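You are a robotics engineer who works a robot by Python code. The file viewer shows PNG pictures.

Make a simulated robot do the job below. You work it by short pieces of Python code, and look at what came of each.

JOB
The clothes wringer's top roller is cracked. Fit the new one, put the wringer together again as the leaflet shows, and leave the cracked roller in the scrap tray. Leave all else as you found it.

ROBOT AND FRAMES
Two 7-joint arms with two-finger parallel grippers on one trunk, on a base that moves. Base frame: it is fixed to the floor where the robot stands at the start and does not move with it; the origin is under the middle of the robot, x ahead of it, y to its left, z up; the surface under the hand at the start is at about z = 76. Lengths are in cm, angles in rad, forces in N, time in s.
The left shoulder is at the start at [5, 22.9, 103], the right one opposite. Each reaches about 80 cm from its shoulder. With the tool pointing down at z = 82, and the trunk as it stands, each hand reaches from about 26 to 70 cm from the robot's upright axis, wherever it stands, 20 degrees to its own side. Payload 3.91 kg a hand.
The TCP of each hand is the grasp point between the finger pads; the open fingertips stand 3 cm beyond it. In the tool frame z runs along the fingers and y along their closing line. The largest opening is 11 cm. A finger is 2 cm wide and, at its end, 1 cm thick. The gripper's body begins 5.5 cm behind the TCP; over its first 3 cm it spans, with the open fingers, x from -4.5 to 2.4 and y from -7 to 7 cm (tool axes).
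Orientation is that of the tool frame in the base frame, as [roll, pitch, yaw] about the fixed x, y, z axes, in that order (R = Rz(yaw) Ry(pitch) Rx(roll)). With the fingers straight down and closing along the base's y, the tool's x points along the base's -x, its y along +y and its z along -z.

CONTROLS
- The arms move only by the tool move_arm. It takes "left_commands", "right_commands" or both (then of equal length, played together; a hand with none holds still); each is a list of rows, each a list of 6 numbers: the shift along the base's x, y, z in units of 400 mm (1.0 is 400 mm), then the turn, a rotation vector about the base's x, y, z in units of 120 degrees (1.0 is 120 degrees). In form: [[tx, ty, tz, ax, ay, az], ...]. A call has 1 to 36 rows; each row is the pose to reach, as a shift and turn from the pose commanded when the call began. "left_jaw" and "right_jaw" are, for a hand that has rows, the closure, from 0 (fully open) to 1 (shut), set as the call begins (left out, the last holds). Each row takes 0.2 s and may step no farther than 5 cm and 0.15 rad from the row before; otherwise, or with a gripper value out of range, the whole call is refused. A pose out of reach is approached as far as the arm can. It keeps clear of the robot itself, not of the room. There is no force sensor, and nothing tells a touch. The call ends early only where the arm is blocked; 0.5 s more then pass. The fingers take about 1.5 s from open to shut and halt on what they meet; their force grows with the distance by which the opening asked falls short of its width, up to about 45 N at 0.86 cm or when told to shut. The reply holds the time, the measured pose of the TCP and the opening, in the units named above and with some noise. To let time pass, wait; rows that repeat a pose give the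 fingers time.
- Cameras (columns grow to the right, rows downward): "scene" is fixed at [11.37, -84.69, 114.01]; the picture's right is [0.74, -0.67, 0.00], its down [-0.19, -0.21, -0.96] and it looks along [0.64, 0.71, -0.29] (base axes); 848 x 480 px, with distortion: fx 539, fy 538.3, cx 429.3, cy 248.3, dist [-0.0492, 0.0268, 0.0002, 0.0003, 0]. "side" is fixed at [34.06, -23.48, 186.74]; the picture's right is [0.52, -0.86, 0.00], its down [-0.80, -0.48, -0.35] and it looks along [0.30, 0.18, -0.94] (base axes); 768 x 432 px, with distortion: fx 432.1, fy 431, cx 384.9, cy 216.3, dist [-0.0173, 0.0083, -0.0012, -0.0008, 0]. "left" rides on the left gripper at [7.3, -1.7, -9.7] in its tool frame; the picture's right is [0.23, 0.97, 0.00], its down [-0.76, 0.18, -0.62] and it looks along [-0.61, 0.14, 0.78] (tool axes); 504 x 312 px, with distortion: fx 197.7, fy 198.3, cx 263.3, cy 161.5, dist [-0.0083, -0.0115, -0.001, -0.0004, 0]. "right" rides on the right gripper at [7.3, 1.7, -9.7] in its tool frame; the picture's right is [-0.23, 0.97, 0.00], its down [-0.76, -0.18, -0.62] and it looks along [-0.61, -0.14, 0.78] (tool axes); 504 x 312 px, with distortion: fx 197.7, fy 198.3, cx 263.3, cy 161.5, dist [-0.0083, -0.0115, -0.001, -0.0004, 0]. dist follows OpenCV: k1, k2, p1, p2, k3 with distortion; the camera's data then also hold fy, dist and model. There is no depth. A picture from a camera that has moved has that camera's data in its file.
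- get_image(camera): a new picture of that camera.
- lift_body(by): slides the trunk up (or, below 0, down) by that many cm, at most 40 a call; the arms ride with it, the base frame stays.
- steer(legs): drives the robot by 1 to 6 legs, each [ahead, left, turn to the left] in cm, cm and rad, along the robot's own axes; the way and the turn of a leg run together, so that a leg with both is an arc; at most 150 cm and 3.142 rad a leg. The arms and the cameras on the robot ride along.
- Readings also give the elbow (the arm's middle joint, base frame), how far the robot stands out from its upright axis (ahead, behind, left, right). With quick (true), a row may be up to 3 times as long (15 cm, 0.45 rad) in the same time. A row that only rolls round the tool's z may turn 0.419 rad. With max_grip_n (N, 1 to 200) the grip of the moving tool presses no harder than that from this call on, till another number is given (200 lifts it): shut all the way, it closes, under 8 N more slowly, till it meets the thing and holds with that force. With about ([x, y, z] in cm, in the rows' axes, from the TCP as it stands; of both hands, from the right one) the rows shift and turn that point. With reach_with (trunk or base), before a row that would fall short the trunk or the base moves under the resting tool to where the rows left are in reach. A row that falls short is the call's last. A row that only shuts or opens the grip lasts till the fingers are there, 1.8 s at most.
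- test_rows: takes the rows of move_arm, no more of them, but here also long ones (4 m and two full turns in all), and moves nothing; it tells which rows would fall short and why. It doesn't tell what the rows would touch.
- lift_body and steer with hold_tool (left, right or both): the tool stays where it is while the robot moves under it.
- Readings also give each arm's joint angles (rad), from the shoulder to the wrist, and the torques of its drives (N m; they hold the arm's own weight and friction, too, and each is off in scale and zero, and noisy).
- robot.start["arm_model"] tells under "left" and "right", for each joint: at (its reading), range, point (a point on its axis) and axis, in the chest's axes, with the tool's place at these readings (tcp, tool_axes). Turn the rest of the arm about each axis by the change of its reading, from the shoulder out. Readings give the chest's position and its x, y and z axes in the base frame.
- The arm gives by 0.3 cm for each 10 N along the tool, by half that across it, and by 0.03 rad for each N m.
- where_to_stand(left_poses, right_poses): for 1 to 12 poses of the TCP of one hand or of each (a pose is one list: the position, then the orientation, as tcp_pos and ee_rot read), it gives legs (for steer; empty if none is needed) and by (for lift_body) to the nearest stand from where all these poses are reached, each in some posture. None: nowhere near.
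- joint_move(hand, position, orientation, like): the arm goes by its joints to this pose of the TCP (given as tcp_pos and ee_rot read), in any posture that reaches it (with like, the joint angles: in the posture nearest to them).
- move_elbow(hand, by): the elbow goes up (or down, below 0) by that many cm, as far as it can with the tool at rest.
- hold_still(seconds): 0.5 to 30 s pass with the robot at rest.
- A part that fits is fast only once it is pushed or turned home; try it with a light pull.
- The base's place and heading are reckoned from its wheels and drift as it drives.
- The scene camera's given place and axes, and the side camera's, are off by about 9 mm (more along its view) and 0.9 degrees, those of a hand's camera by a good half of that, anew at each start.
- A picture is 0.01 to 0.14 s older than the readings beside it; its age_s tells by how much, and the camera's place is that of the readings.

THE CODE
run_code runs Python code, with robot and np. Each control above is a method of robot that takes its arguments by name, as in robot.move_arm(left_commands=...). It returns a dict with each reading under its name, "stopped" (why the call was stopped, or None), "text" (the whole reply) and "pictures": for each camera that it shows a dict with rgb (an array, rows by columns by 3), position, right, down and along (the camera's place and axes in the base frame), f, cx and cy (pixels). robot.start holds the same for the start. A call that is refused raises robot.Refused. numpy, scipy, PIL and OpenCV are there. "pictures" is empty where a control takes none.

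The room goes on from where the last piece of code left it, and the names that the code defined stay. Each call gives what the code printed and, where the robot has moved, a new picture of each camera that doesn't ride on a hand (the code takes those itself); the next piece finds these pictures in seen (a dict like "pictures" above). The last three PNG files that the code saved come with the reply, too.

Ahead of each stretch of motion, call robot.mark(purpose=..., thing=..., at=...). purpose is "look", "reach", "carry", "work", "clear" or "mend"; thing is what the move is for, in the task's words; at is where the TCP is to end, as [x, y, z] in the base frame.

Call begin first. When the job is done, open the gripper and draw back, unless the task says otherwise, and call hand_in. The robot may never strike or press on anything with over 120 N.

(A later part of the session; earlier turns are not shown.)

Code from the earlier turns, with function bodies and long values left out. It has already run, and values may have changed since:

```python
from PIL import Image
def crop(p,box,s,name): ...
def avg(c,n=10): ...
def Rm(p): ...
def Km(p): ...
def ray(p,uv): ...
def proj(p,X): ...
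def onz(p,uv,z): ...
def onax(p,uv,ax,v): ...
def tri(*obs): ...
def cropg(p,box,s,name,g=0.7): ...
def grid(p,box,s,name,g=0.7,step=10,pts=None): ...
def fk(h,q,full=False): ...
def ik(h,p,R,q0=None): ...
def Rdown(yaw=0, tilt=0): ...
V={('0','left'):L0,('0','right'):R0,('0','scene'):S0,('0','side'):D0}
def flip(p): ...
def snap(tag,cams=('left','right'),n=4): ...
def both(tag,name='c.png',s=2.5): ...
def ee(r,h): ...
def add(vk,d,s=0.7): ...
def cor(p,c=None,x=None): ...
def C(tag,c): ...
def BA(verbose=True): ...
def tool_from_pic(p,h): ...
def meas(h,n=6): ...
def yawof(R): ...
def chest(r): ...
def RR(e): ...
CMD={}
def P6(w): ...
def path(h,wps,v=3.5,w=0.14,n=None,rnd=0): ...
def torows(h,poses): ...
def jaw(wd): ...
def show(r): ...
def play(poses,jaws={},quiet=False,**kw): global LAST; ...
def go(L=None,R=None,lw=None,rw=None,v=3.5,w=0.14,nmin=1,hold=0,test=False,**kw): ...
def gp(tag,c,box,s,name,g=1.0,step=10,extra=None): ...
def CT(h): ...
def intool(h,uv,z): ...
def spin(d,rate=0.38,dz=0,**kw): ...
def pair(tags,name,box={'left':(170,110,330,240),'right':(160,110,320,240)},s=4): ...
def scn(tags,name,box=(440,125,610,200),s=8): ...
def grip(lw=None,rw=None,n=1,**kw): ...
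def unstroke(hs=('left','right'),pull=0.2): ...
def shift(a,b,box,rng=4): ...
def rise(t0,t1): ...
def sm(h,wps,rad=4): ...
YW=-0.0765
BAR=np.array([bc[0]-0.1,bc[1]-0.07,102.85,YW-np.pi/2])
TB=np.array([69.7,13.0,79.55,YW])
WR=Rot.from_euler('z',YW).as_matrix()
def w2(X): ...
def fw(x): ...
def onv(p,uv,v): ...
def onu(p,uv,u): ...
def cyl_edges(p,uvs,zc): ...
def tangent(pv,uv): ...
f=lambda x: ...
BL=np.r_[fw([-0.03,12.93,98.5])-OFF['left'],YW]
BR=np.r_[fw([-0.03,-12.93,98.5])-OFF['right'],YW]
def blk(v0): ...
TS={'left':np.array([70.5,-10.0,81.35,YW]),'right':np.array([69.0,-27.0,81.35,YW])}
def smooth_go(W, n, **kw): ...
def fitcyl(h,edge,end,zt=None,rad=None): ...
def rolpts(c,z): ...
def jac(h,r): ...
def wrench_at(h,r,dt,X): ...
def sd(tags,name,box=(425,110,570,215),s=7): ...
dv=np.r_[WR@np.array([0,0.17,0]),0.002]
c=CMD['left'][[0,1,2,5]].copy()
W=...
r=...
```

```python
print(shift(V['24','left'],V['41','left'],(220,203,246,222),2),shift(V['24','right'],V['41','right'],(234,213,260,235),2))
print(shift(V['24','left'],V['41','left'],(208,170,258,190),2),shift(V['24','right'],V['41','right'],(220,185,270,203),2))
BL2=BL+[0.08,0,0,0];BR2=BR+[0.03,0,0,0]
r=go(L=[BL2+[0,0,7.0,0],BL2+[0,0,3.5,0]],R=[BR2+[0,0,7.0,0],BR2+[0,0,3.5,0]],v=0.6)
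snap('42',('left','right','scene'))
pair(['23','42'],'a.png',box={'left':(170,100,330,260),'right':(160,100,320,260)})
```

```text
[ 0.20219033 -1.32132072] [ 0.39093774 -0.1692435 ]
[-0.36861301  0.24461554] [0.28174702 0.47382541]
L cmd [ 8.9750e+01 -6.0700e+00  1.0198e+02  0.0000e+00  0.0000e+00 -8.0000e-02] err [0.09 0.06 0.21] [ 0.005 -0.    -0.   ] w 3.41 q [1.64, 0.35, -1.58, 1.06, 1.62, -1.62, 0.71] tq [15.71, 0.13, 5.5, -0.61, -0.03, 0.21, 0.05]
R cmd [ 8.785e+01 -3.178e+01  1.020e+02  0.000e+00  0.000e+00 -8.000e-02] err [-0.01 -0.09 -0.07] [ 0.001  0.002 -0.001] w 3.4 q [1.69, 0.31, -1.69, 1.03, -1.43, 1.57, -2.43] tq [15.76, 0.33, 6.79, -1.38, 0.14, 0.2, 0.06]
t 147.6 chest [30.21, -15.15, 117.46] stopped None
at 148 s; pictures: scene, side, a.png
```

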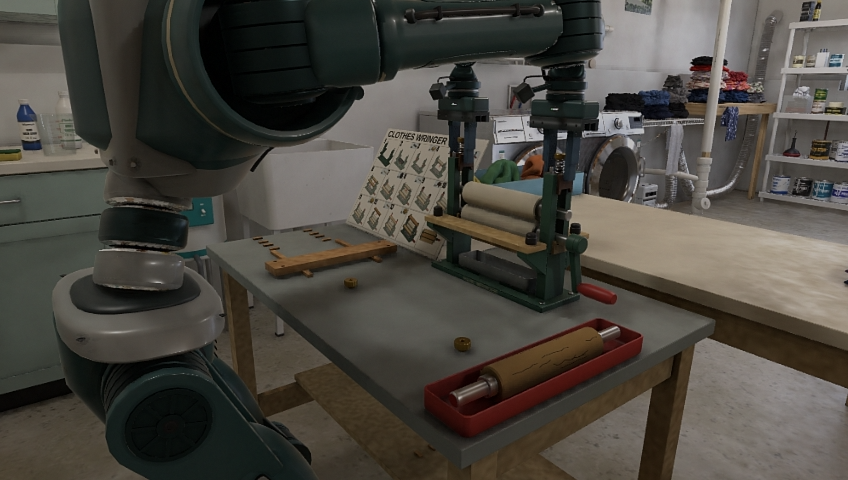

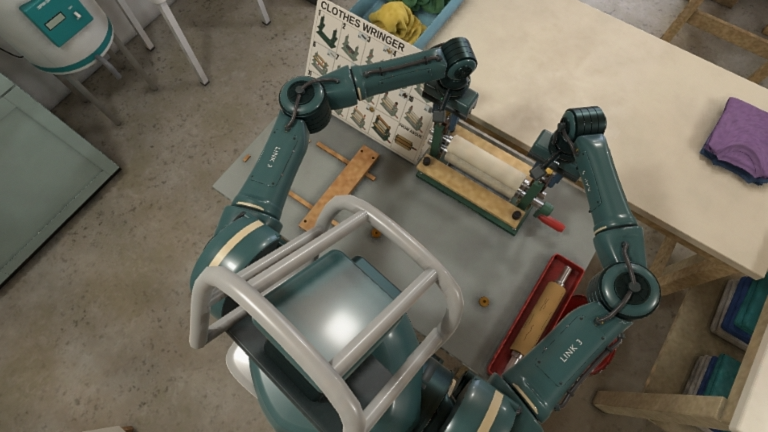

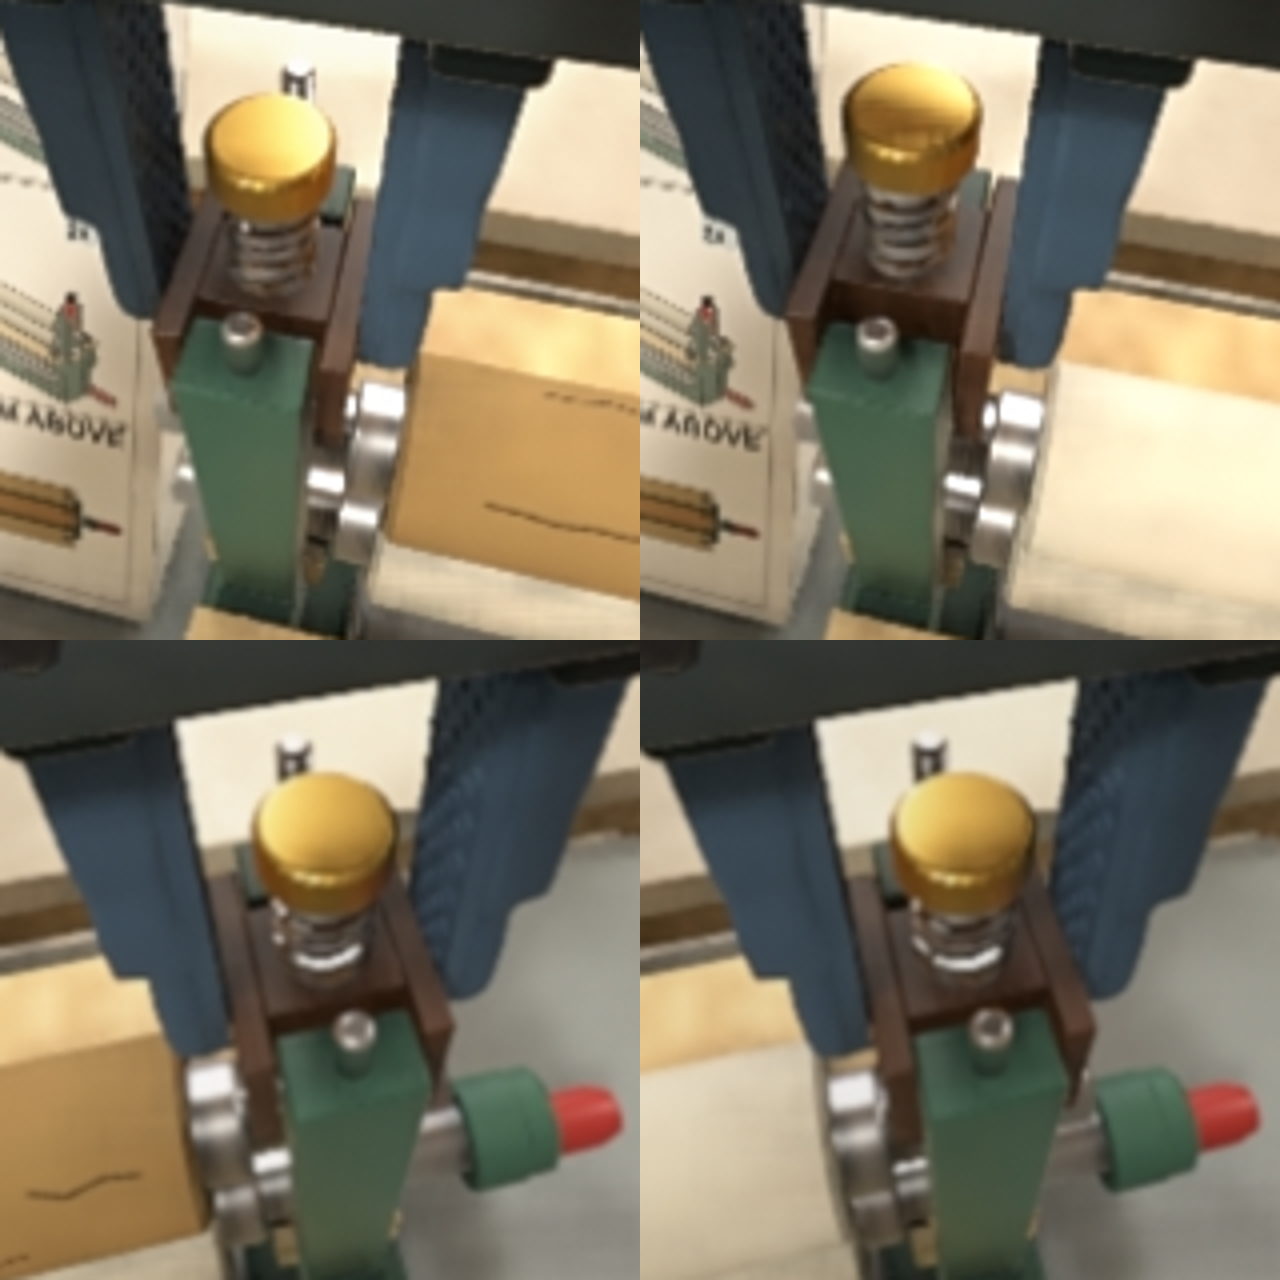

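```python
BL2=BL2+[-0.02,0.05,-0.6,0];BR2=BR2+[0,0.04,0,0]
r=go(L=[BL2+[0,0,0.45,0]],R=[BR2+[0,0,0.45,0]],v=0.8)
snap('43',('left','right','scene'))
r=go(L=[BL2+[0,0,-0.05,0]],R=[BR2+[0,0,-0.05,0]],v=0.3)
snap('44',('left','right','scene'))
pair(['22','44'],'a.png',box={'left':(170,100,330,260),'right':(160,100,320,260)});scn(['22','44'],'b.png',box=(440,140,600,225),s=8)
```

```text
L cmd [ 8.973e+01 -6.020e+00  9.833e+01  0.000e+00  0.000e+00 -8.000e-02] err [ 0.18  0.07 -0.15] [ 0.005 -0.001 -0.   ] w 3.41 q [1.58, 0.36, -1.59, 1.07, 1.58, -1.56, 0.72] tq [15.63, -0.65, 5.46, -0.88, -0.05, 0.2, -0.04]
R cmd [ 8.785e+01 -3.174e+01  9.895e+01  0.000e+00  0.000e+00 -8.000e-02] err [-0.13 -0.06 -0.04] [ 0.001  0.002 -0.001] w 3.4 q [1.64, 0.31, -1.7, 1.04, -1.46, 1.52, -2.42] tq [15.84, -0.16, 6.31, -1.42, 0.25, 0.11, -0.02]
t 149.3 chest [30.22, -15.16, 117.46] stopped None
L cmd [ 8.973e+01 -6.020e+00  9.783e+01  0.000e+00  0.000e+00 -8.000e-02] err [0.06 0.19 0.01] [ 0.005 -0.    -0.   ] w 3.41 q [1.57, 0.36, -1.59, 1.08, 1.58, -1.55, 0.72] tq [15.68, -0.7, 5.45, -0.82, 0.04, 0.16, -0.04]
R cmd [ 8.785e+01 -3.174e+01  9.845e+01  0.000e+00  0.000e+00 -8.000e-02] err [-0.03 -0.08  0.18] [-0.001  0.    -0.003] w 3.4 q [1.64, 0.31, -1.7, 1.04, -1.46, 1.51, -2.42] tq [15.51, -0.81, 6.22, -0.94, 0.58, 0.06, 0.07]
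t 150.0 chest [30.23, -15.16, 117.46] stopped None
at 150 s; pictures: scene, side, a.png, b.png
```

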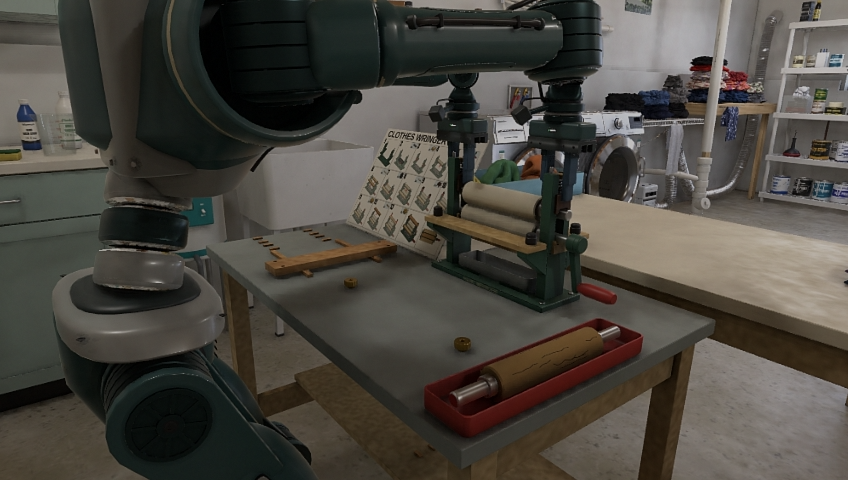

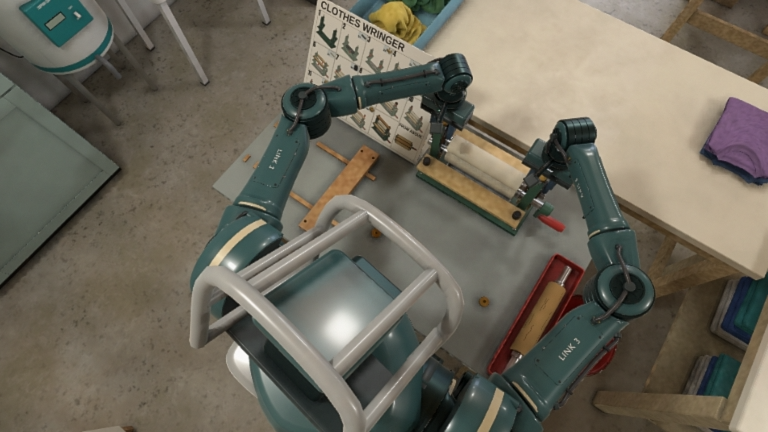

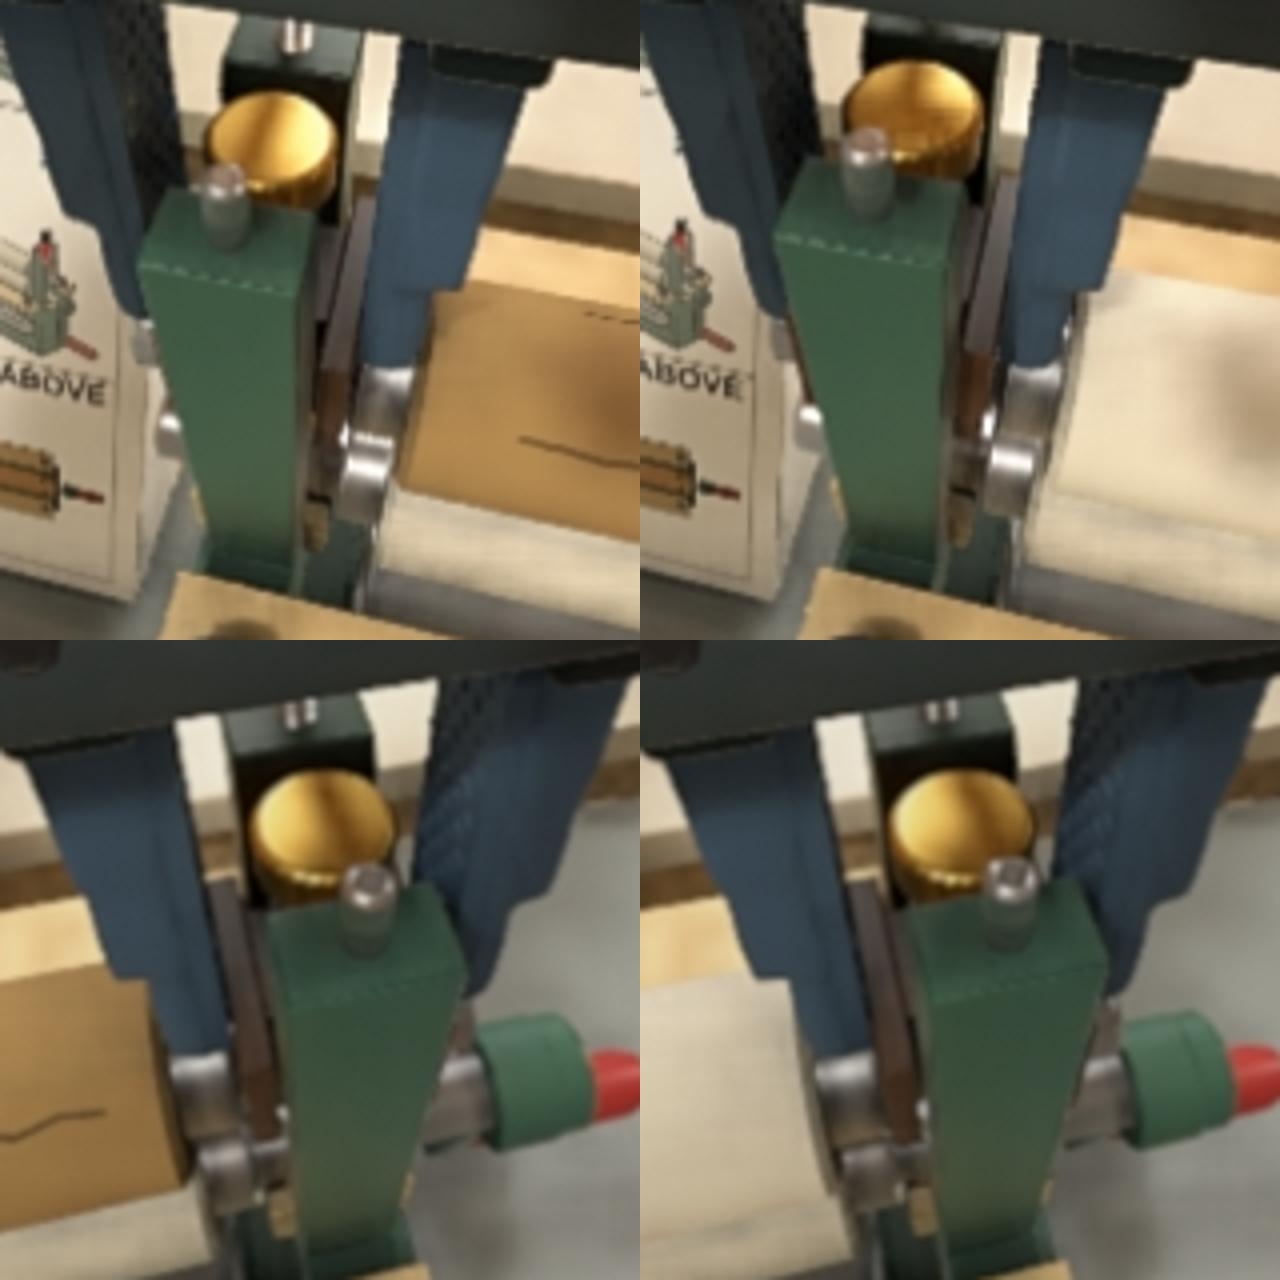

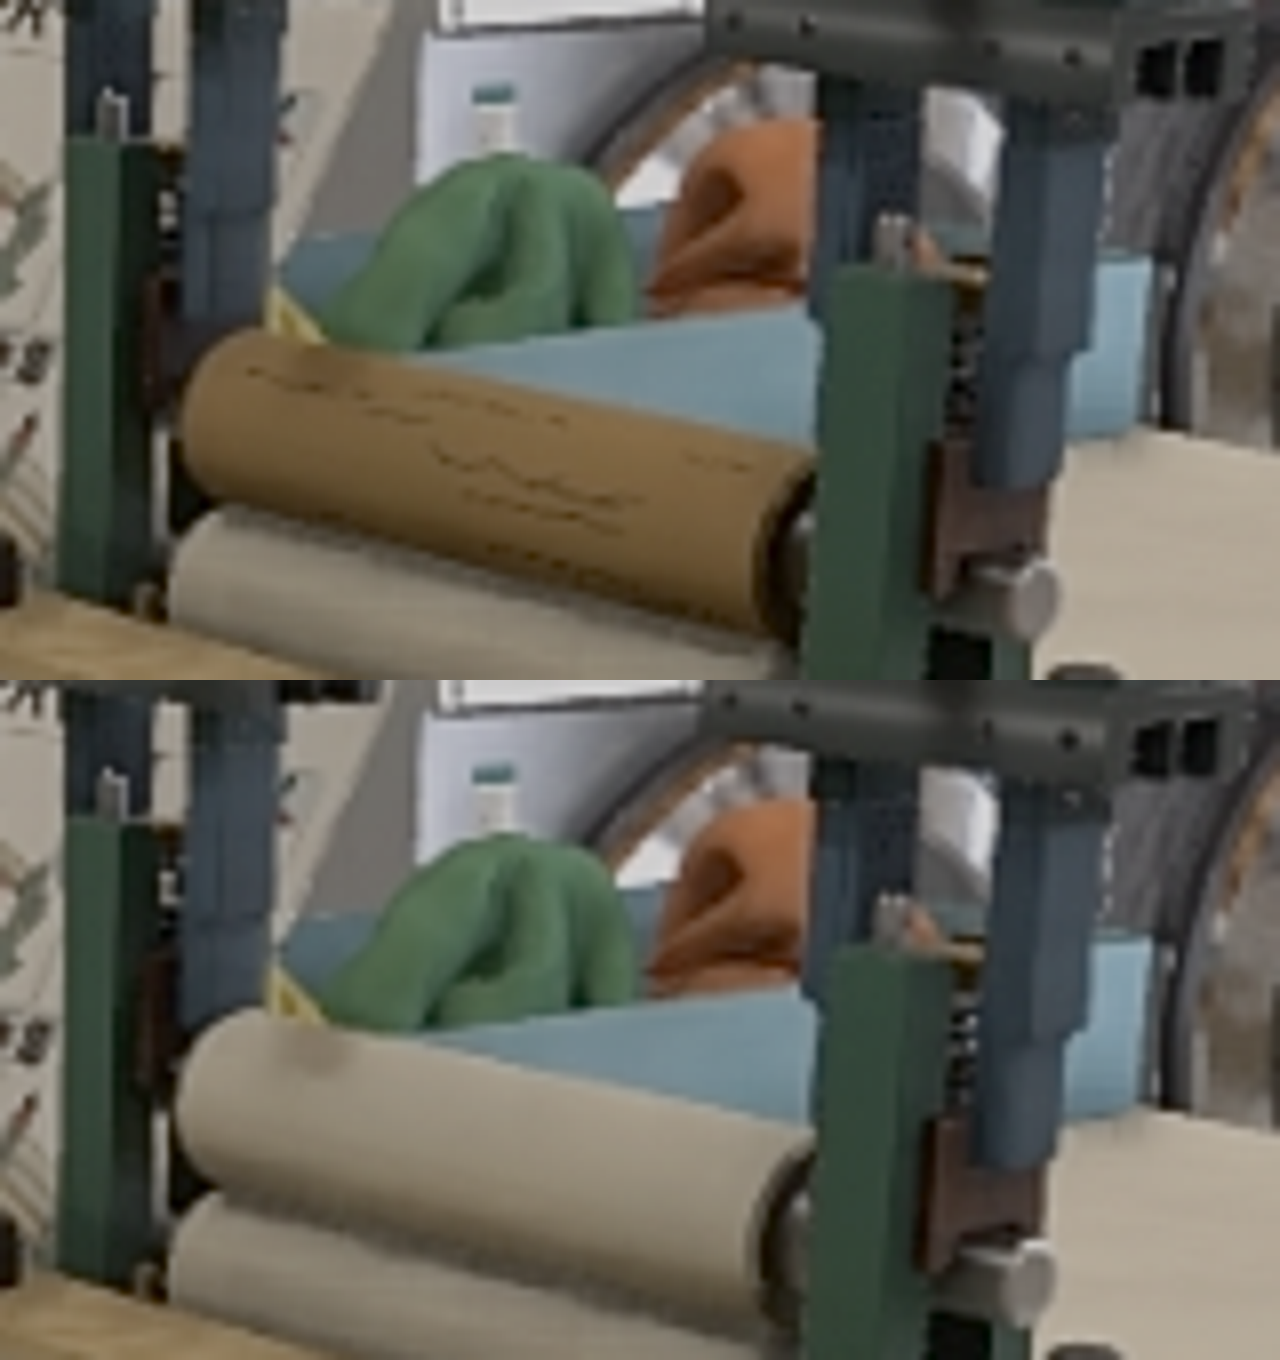

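```python
robot.mark(purpose='clear',thing='bearing blocks',at=[float(BR[0]),float(BR[1]),105])
grip(lw=3.9,rw=4.1)
r=go(L=[[*BL2[:2],105,YW]],R=[[*BR2[:2],105,YW]],v=1.5)
snap('45',('left','right','scene','side'))
pair(['21','45'],'a.png',box={'left':(190,120,310,280),'right':(180,130,300,290)},s=4.5);scn(['19','45'],'b.png',box=(440,140,600,225),s=8)
```

```text
L cmd [ 8.973e+01 -6.020e+00  1.050e+02  0.000e+00  0.000e+00 -8.000e-02] err [-0.07  0.02  0.03] [ 0.005 -0.001 -0.   ] w 3.91 q [1.67, 0.35, -1.55, 1.05, 1.62, -1.67, 0.71] tq [15.72, -0.78, 5.29, -1.01, 0.07, 0.04, -0.03]
R cmd [ 8.785e+01 -3.174e+01  1.050e+02  0.000e+00  0.000e+00 -8.000e-02] err [-0.07 -0.15  0.03] [-0.002  0.    -0.003] w 4.1 q [1.73, 0.3, -1.66, 1.01, -1.42, 1.62, -2.43] tq [14.97, -0.32, 6.75, -1.94, 0.17, 0.19, -0.03]
t 152.4 chest [30.15, -15.2, 117.79] stopped None
at 152 s; pictures: scene, side, a.png, b.png
```

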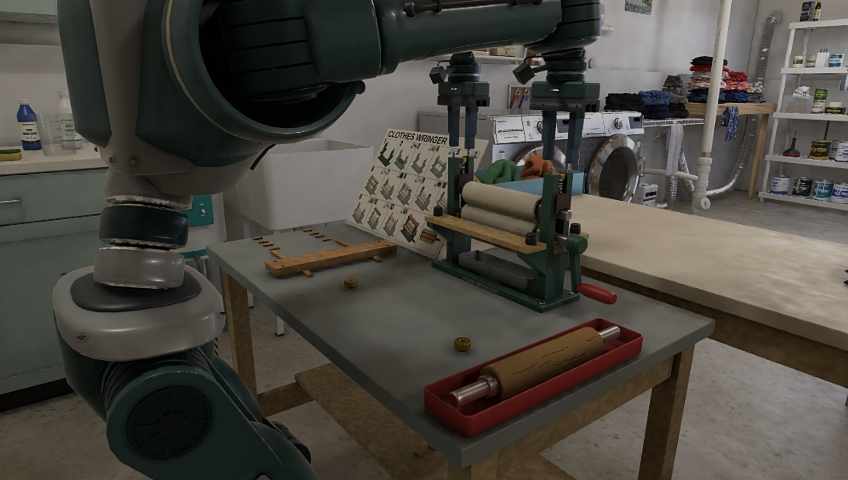

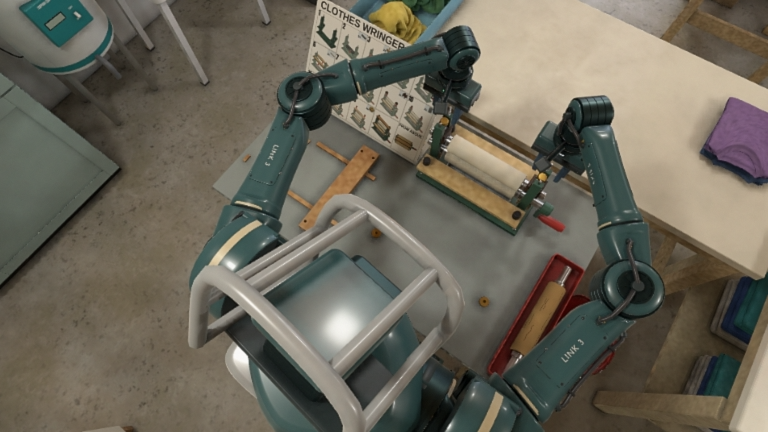

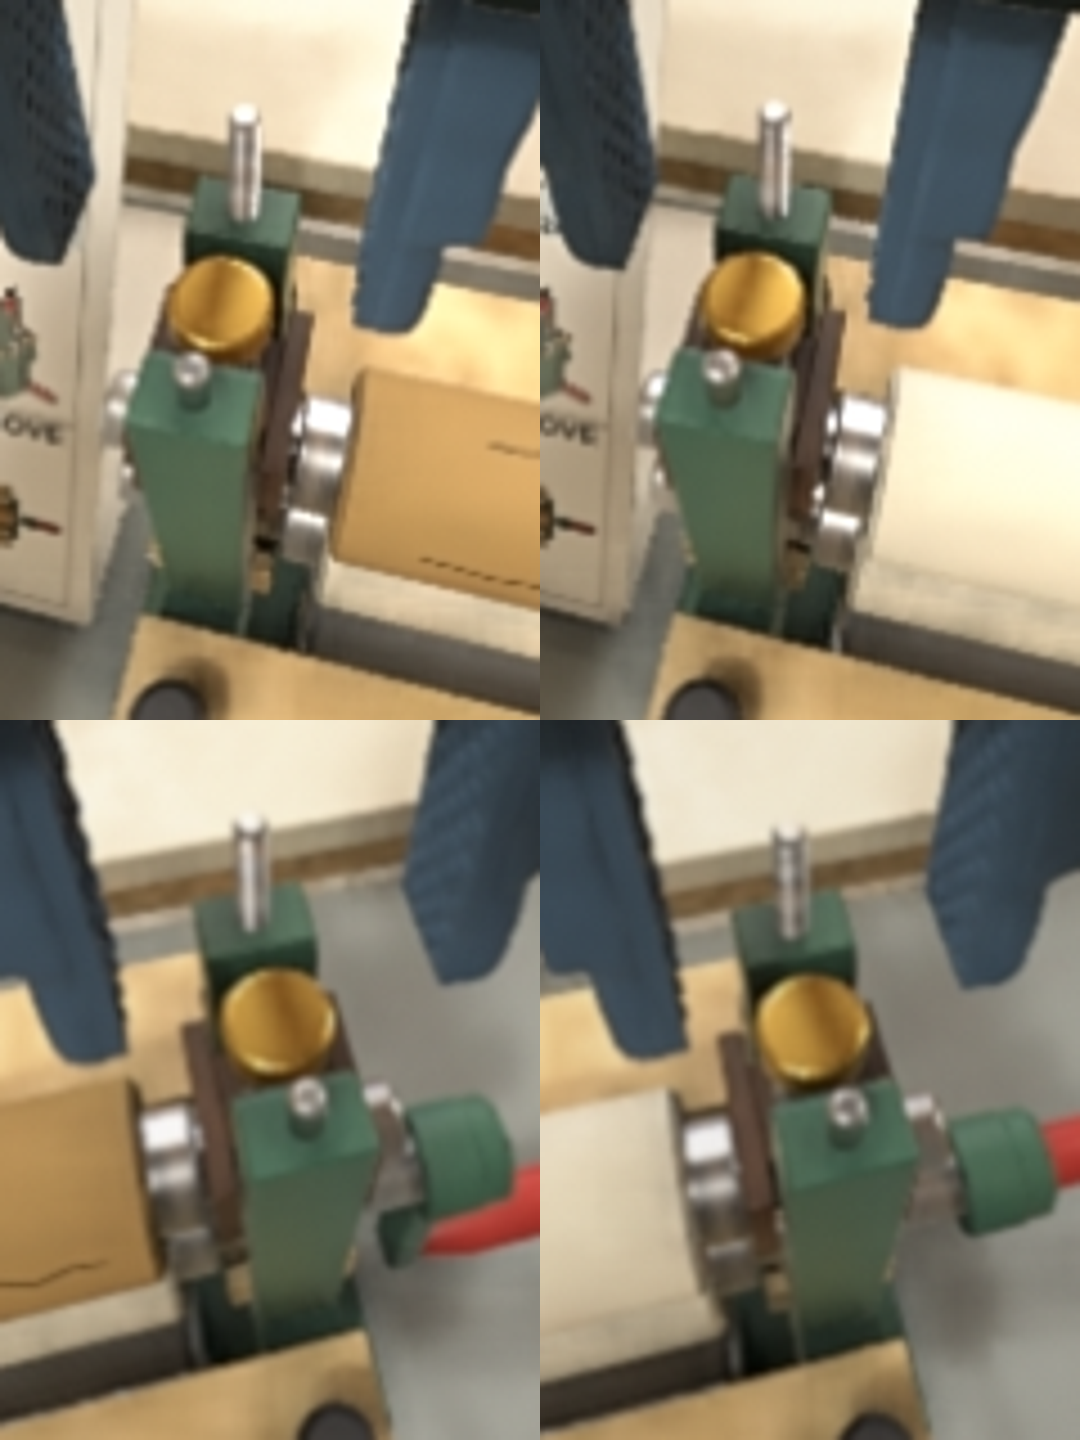

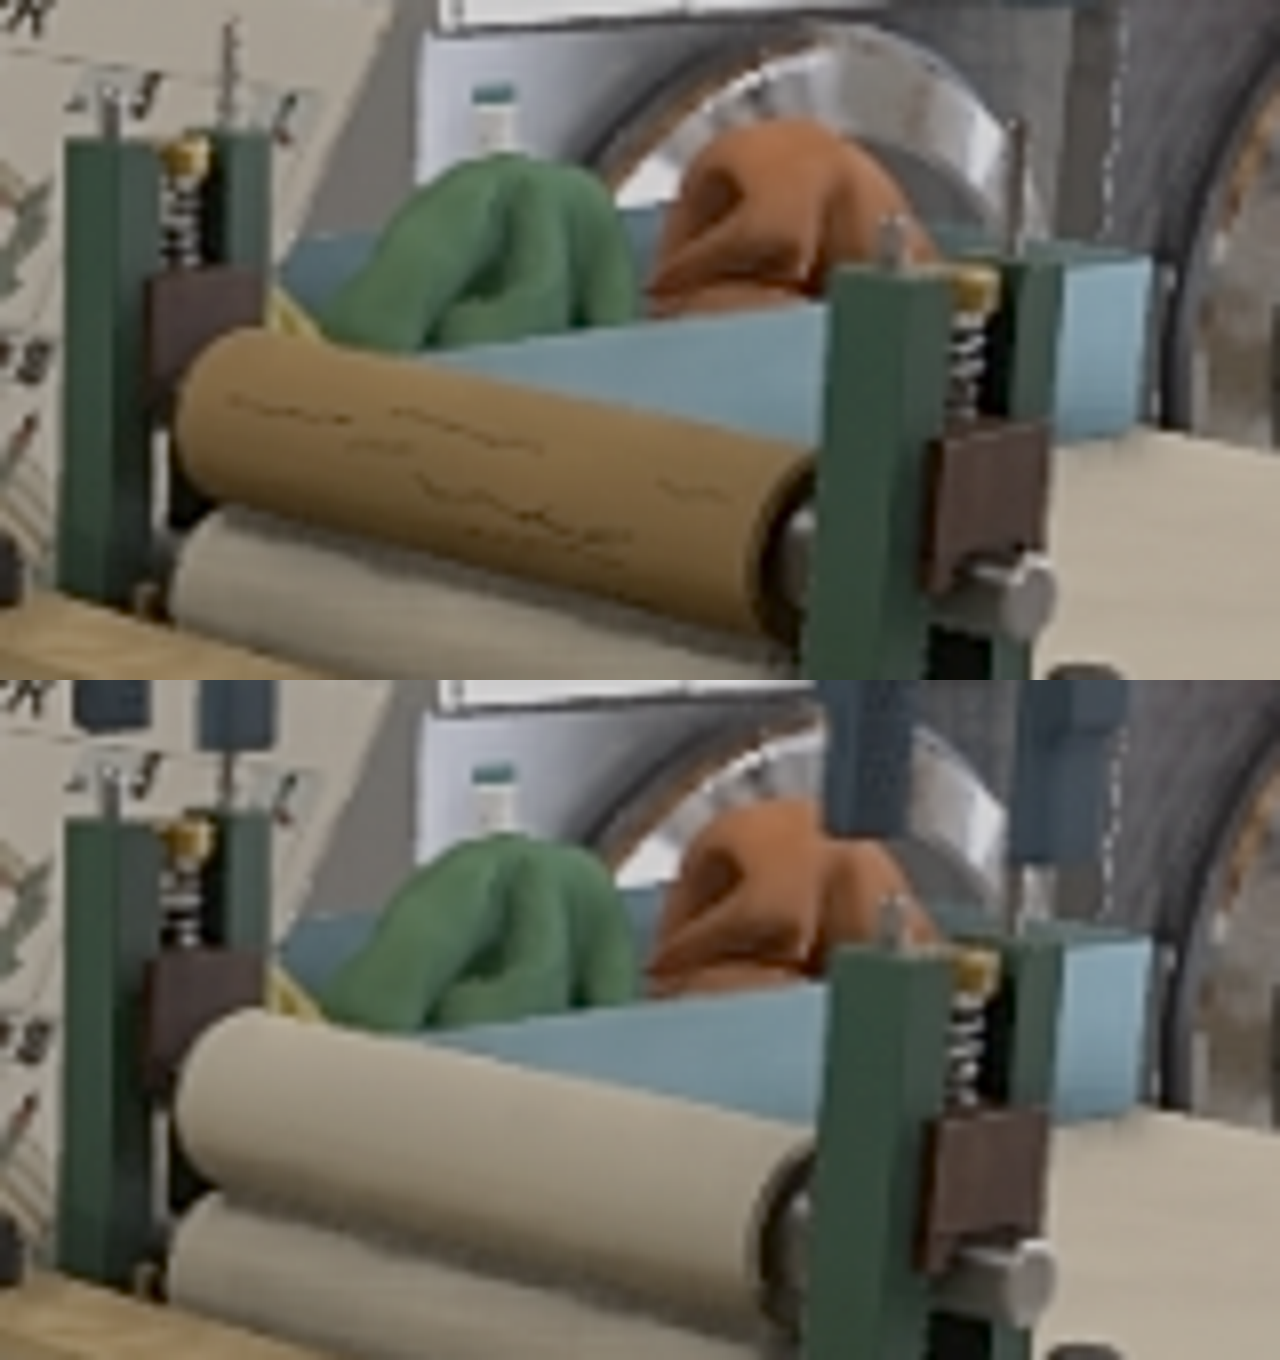

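```python
robot.mark(purpose='reach',thing='top bar',at=[float(x) for x in TB[:3]])
A=dict(L=sm('left',[[88.5,-5.9,108.5,YW],[79,1,107,YW],[70.5,11,96,YW],[*TB[:2],85,YW]],rad=4),R=sm('right',[[87.3,-32,109,YW],[84.5,-37,113.5,YW]],rad=3))
r=go(**A,lw=7.2,rw=4.2,max_grip_n=200,quiet=True)
r=go(L=[TB+[0,0,0.04,0]],v=1.8)
snap('46',('left','right','scene','side'))
print(shift(V['20','left'],V['46','left'],(20,225,130,300),2))
print(shift(V['20','scene'],V['46','scene'],(333,235,350,268),2),shift(V['20','side'],V['46','side'],(318,165,352,200),2))
Image.fromarray(np.vstack([V['20','left']['rgb'],V['46','left']['rgb']])).resize((1260,1560),Image.BICUBIC).save('a.png')
gp('46','right',(120,130,300,280),7,'b.png')
```

```text
L cmd [69.7  13.   79.59  0.    0.   -0.08] err [0.1  0.23 0.  ] [ 0.005 -0.    -0.   ] w 7.2 q [1.25, 1.15, -1.83, 1.92, 1.23, -1.11, 0.87] tq [8.29, 1.9, 5.25, 1.05, 0.11, 0.12, -0.03]
R cmd [ 8.450e+01 -3.700e+01  1.135e+02  0.000e+00  0.000e+00 -8.000e-02] err [-0.07  0.15 -0.16] [-0.002  0.    -0.003] w 4.23 q [1.87, 0.47, -1.6, 1.16, -1.36, 1.77, -2.44] tq [14.46, -0.63, 6.69, -1.94, 0.23, 0.15, 0.02]
t 157.0 chest [30.26, -15.12, 117.52] stopped None
[1.44647007 1.85360272]
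[-0.0282614  -0.06056941] [-0.18383316 -0.32180658]
at 157 s; pictures: scene, side, a.png, b.png
```

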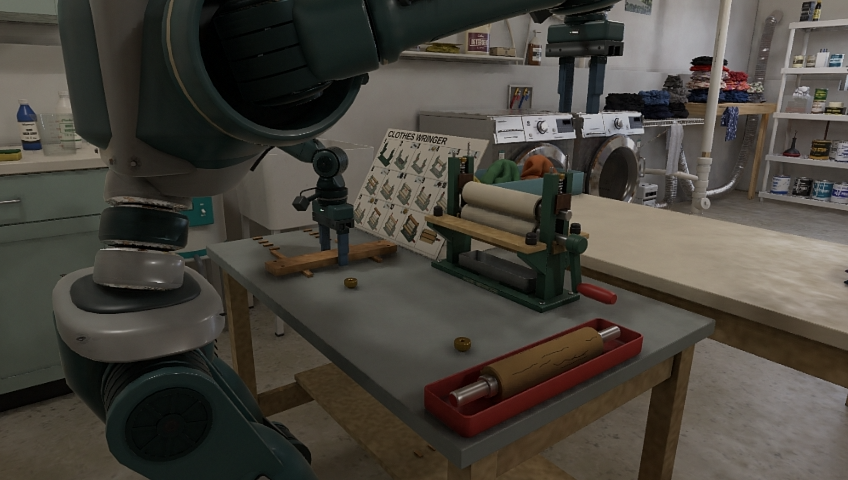

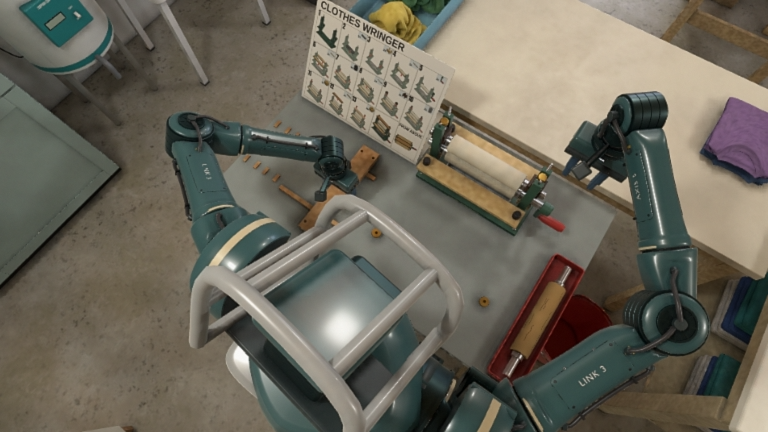

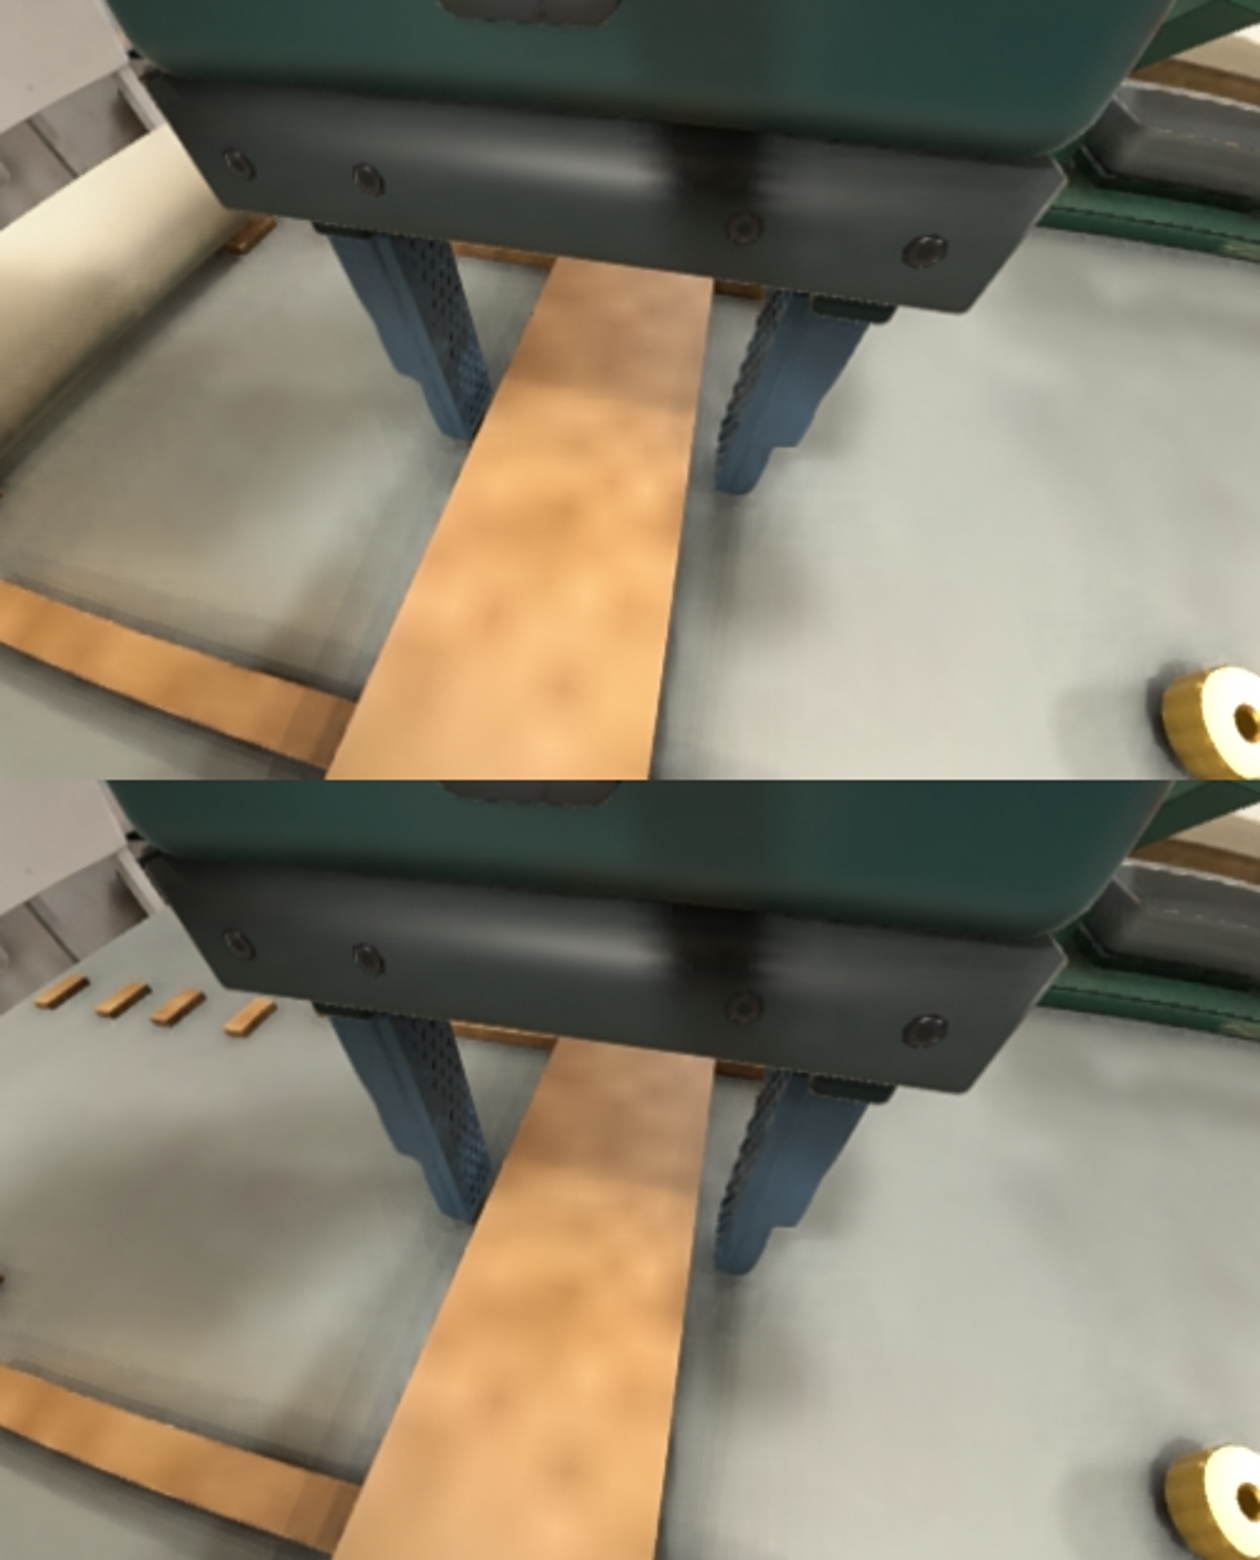

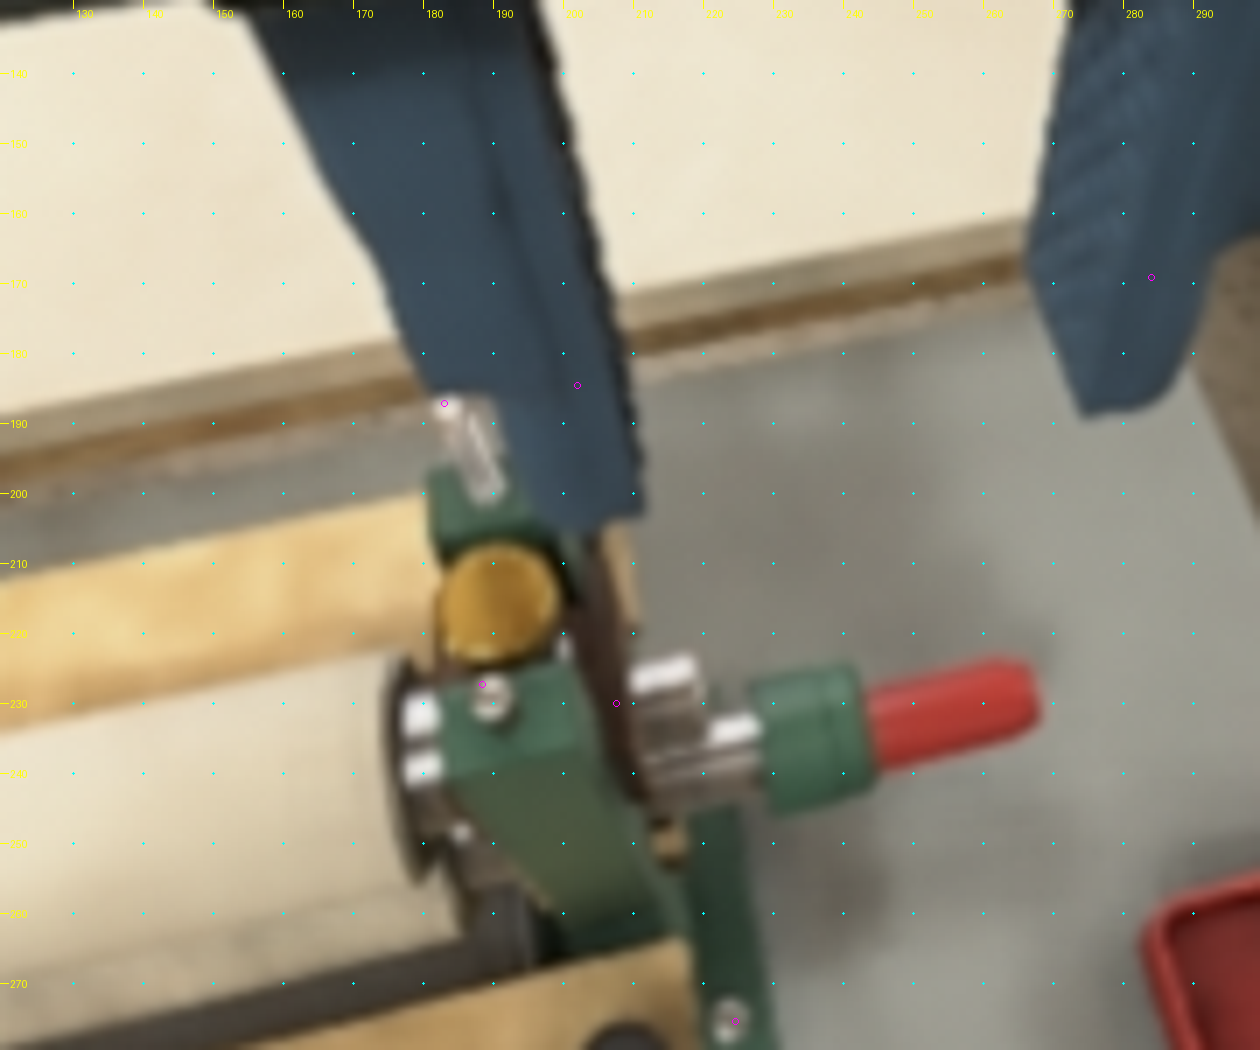

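```python
r=go(L=[TB+[0,-0.05,0.04,0]],lw=0,nmin=2,hold=3)
robot.mark(purpose='carry',thing='top bar onto the studs',at=[float(x) for x in BAR[:3]])
if 5.3<r['left_width']<5.7:
    W={'left':sm('left',[[*TB[:2],92,YW],[71,8,105,-0.45],[79,-7,107.5,-1.3],[86,-16,107.7,-1.62],[BAR[0],BAR[1],107.7,BAR[3]],BAR+[0,0,3.8,0]],rad=4)}
    r=smooth_go(W,28)
    snap('47',('left','right','scene','side'))
    scn(['18','47'],'a.png',box=(435,120,595,185),s=9);sd(['18','47'],'b.png',box=(425,95,575,195),s=8);gp('47','right',(20,130,300,290),5,'c.png')
```

```text
L cmd [69.7  12.95 79.59  0.    0.   -0.08] err [-0.04 -0.01 -0.02] [ 0.005 -0.    -0.   ] w 5.54 q [1.25, 1.14, -1.82, 1.92, 1.23, -1.12, 0.88] tq [8.56, 1.64, 5.31, 0.69, 0.14, 0.11, -0.05]
R cmd [ 8.450e+01 -3.700e+01  1.135e+02  0.000e+00  0.000e+00 -8.000e-02] err [-0.07  0.14 -0.16] [-0.002  0.    -0.003] w 4.23 q [1.87, 0.47, -1.6, 1.16, -1.36, 1.77, -2.44] tq [14.7, -0.7, 6.64, -2.15, 0.2, 0.1, 0.02]
t 158.6 chest [30.26, -15.12, 117.52] stopped None
L cmd [ 88.67 -18.92 106.65   0.     0.    -1.65] err [ 0.04  0.05 -0.11] [ 0.003 -0.002 -0.004] w 5.54 q [1.71, -0.04, -1.52, 0.72, 1.62, -1.7, -0.81] tq [17.24, -0.18, 4.45, -0.94, 0.04, -0.03, 0.05]
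R cmd [ 8.450e+01 -3.700e+01  1.135e+02  0.000e+00  0.000e+00 -8.000e-02] err [-0.04  0.12 -0.12] [-0.002  0.    -0.003] w 4.23 q [1.89, 0.46, -1.62, 1.15, -1.34, 1.77, -2.44] tq [14.34, -0.47, 6.19, -2.34, 0.16, 0.09, -0.01]
t 164.7 chest [30.21, -15.13, 117.32] stopped None
at 165 s; pictures: scene, side, a.png, b.png, c.png
```

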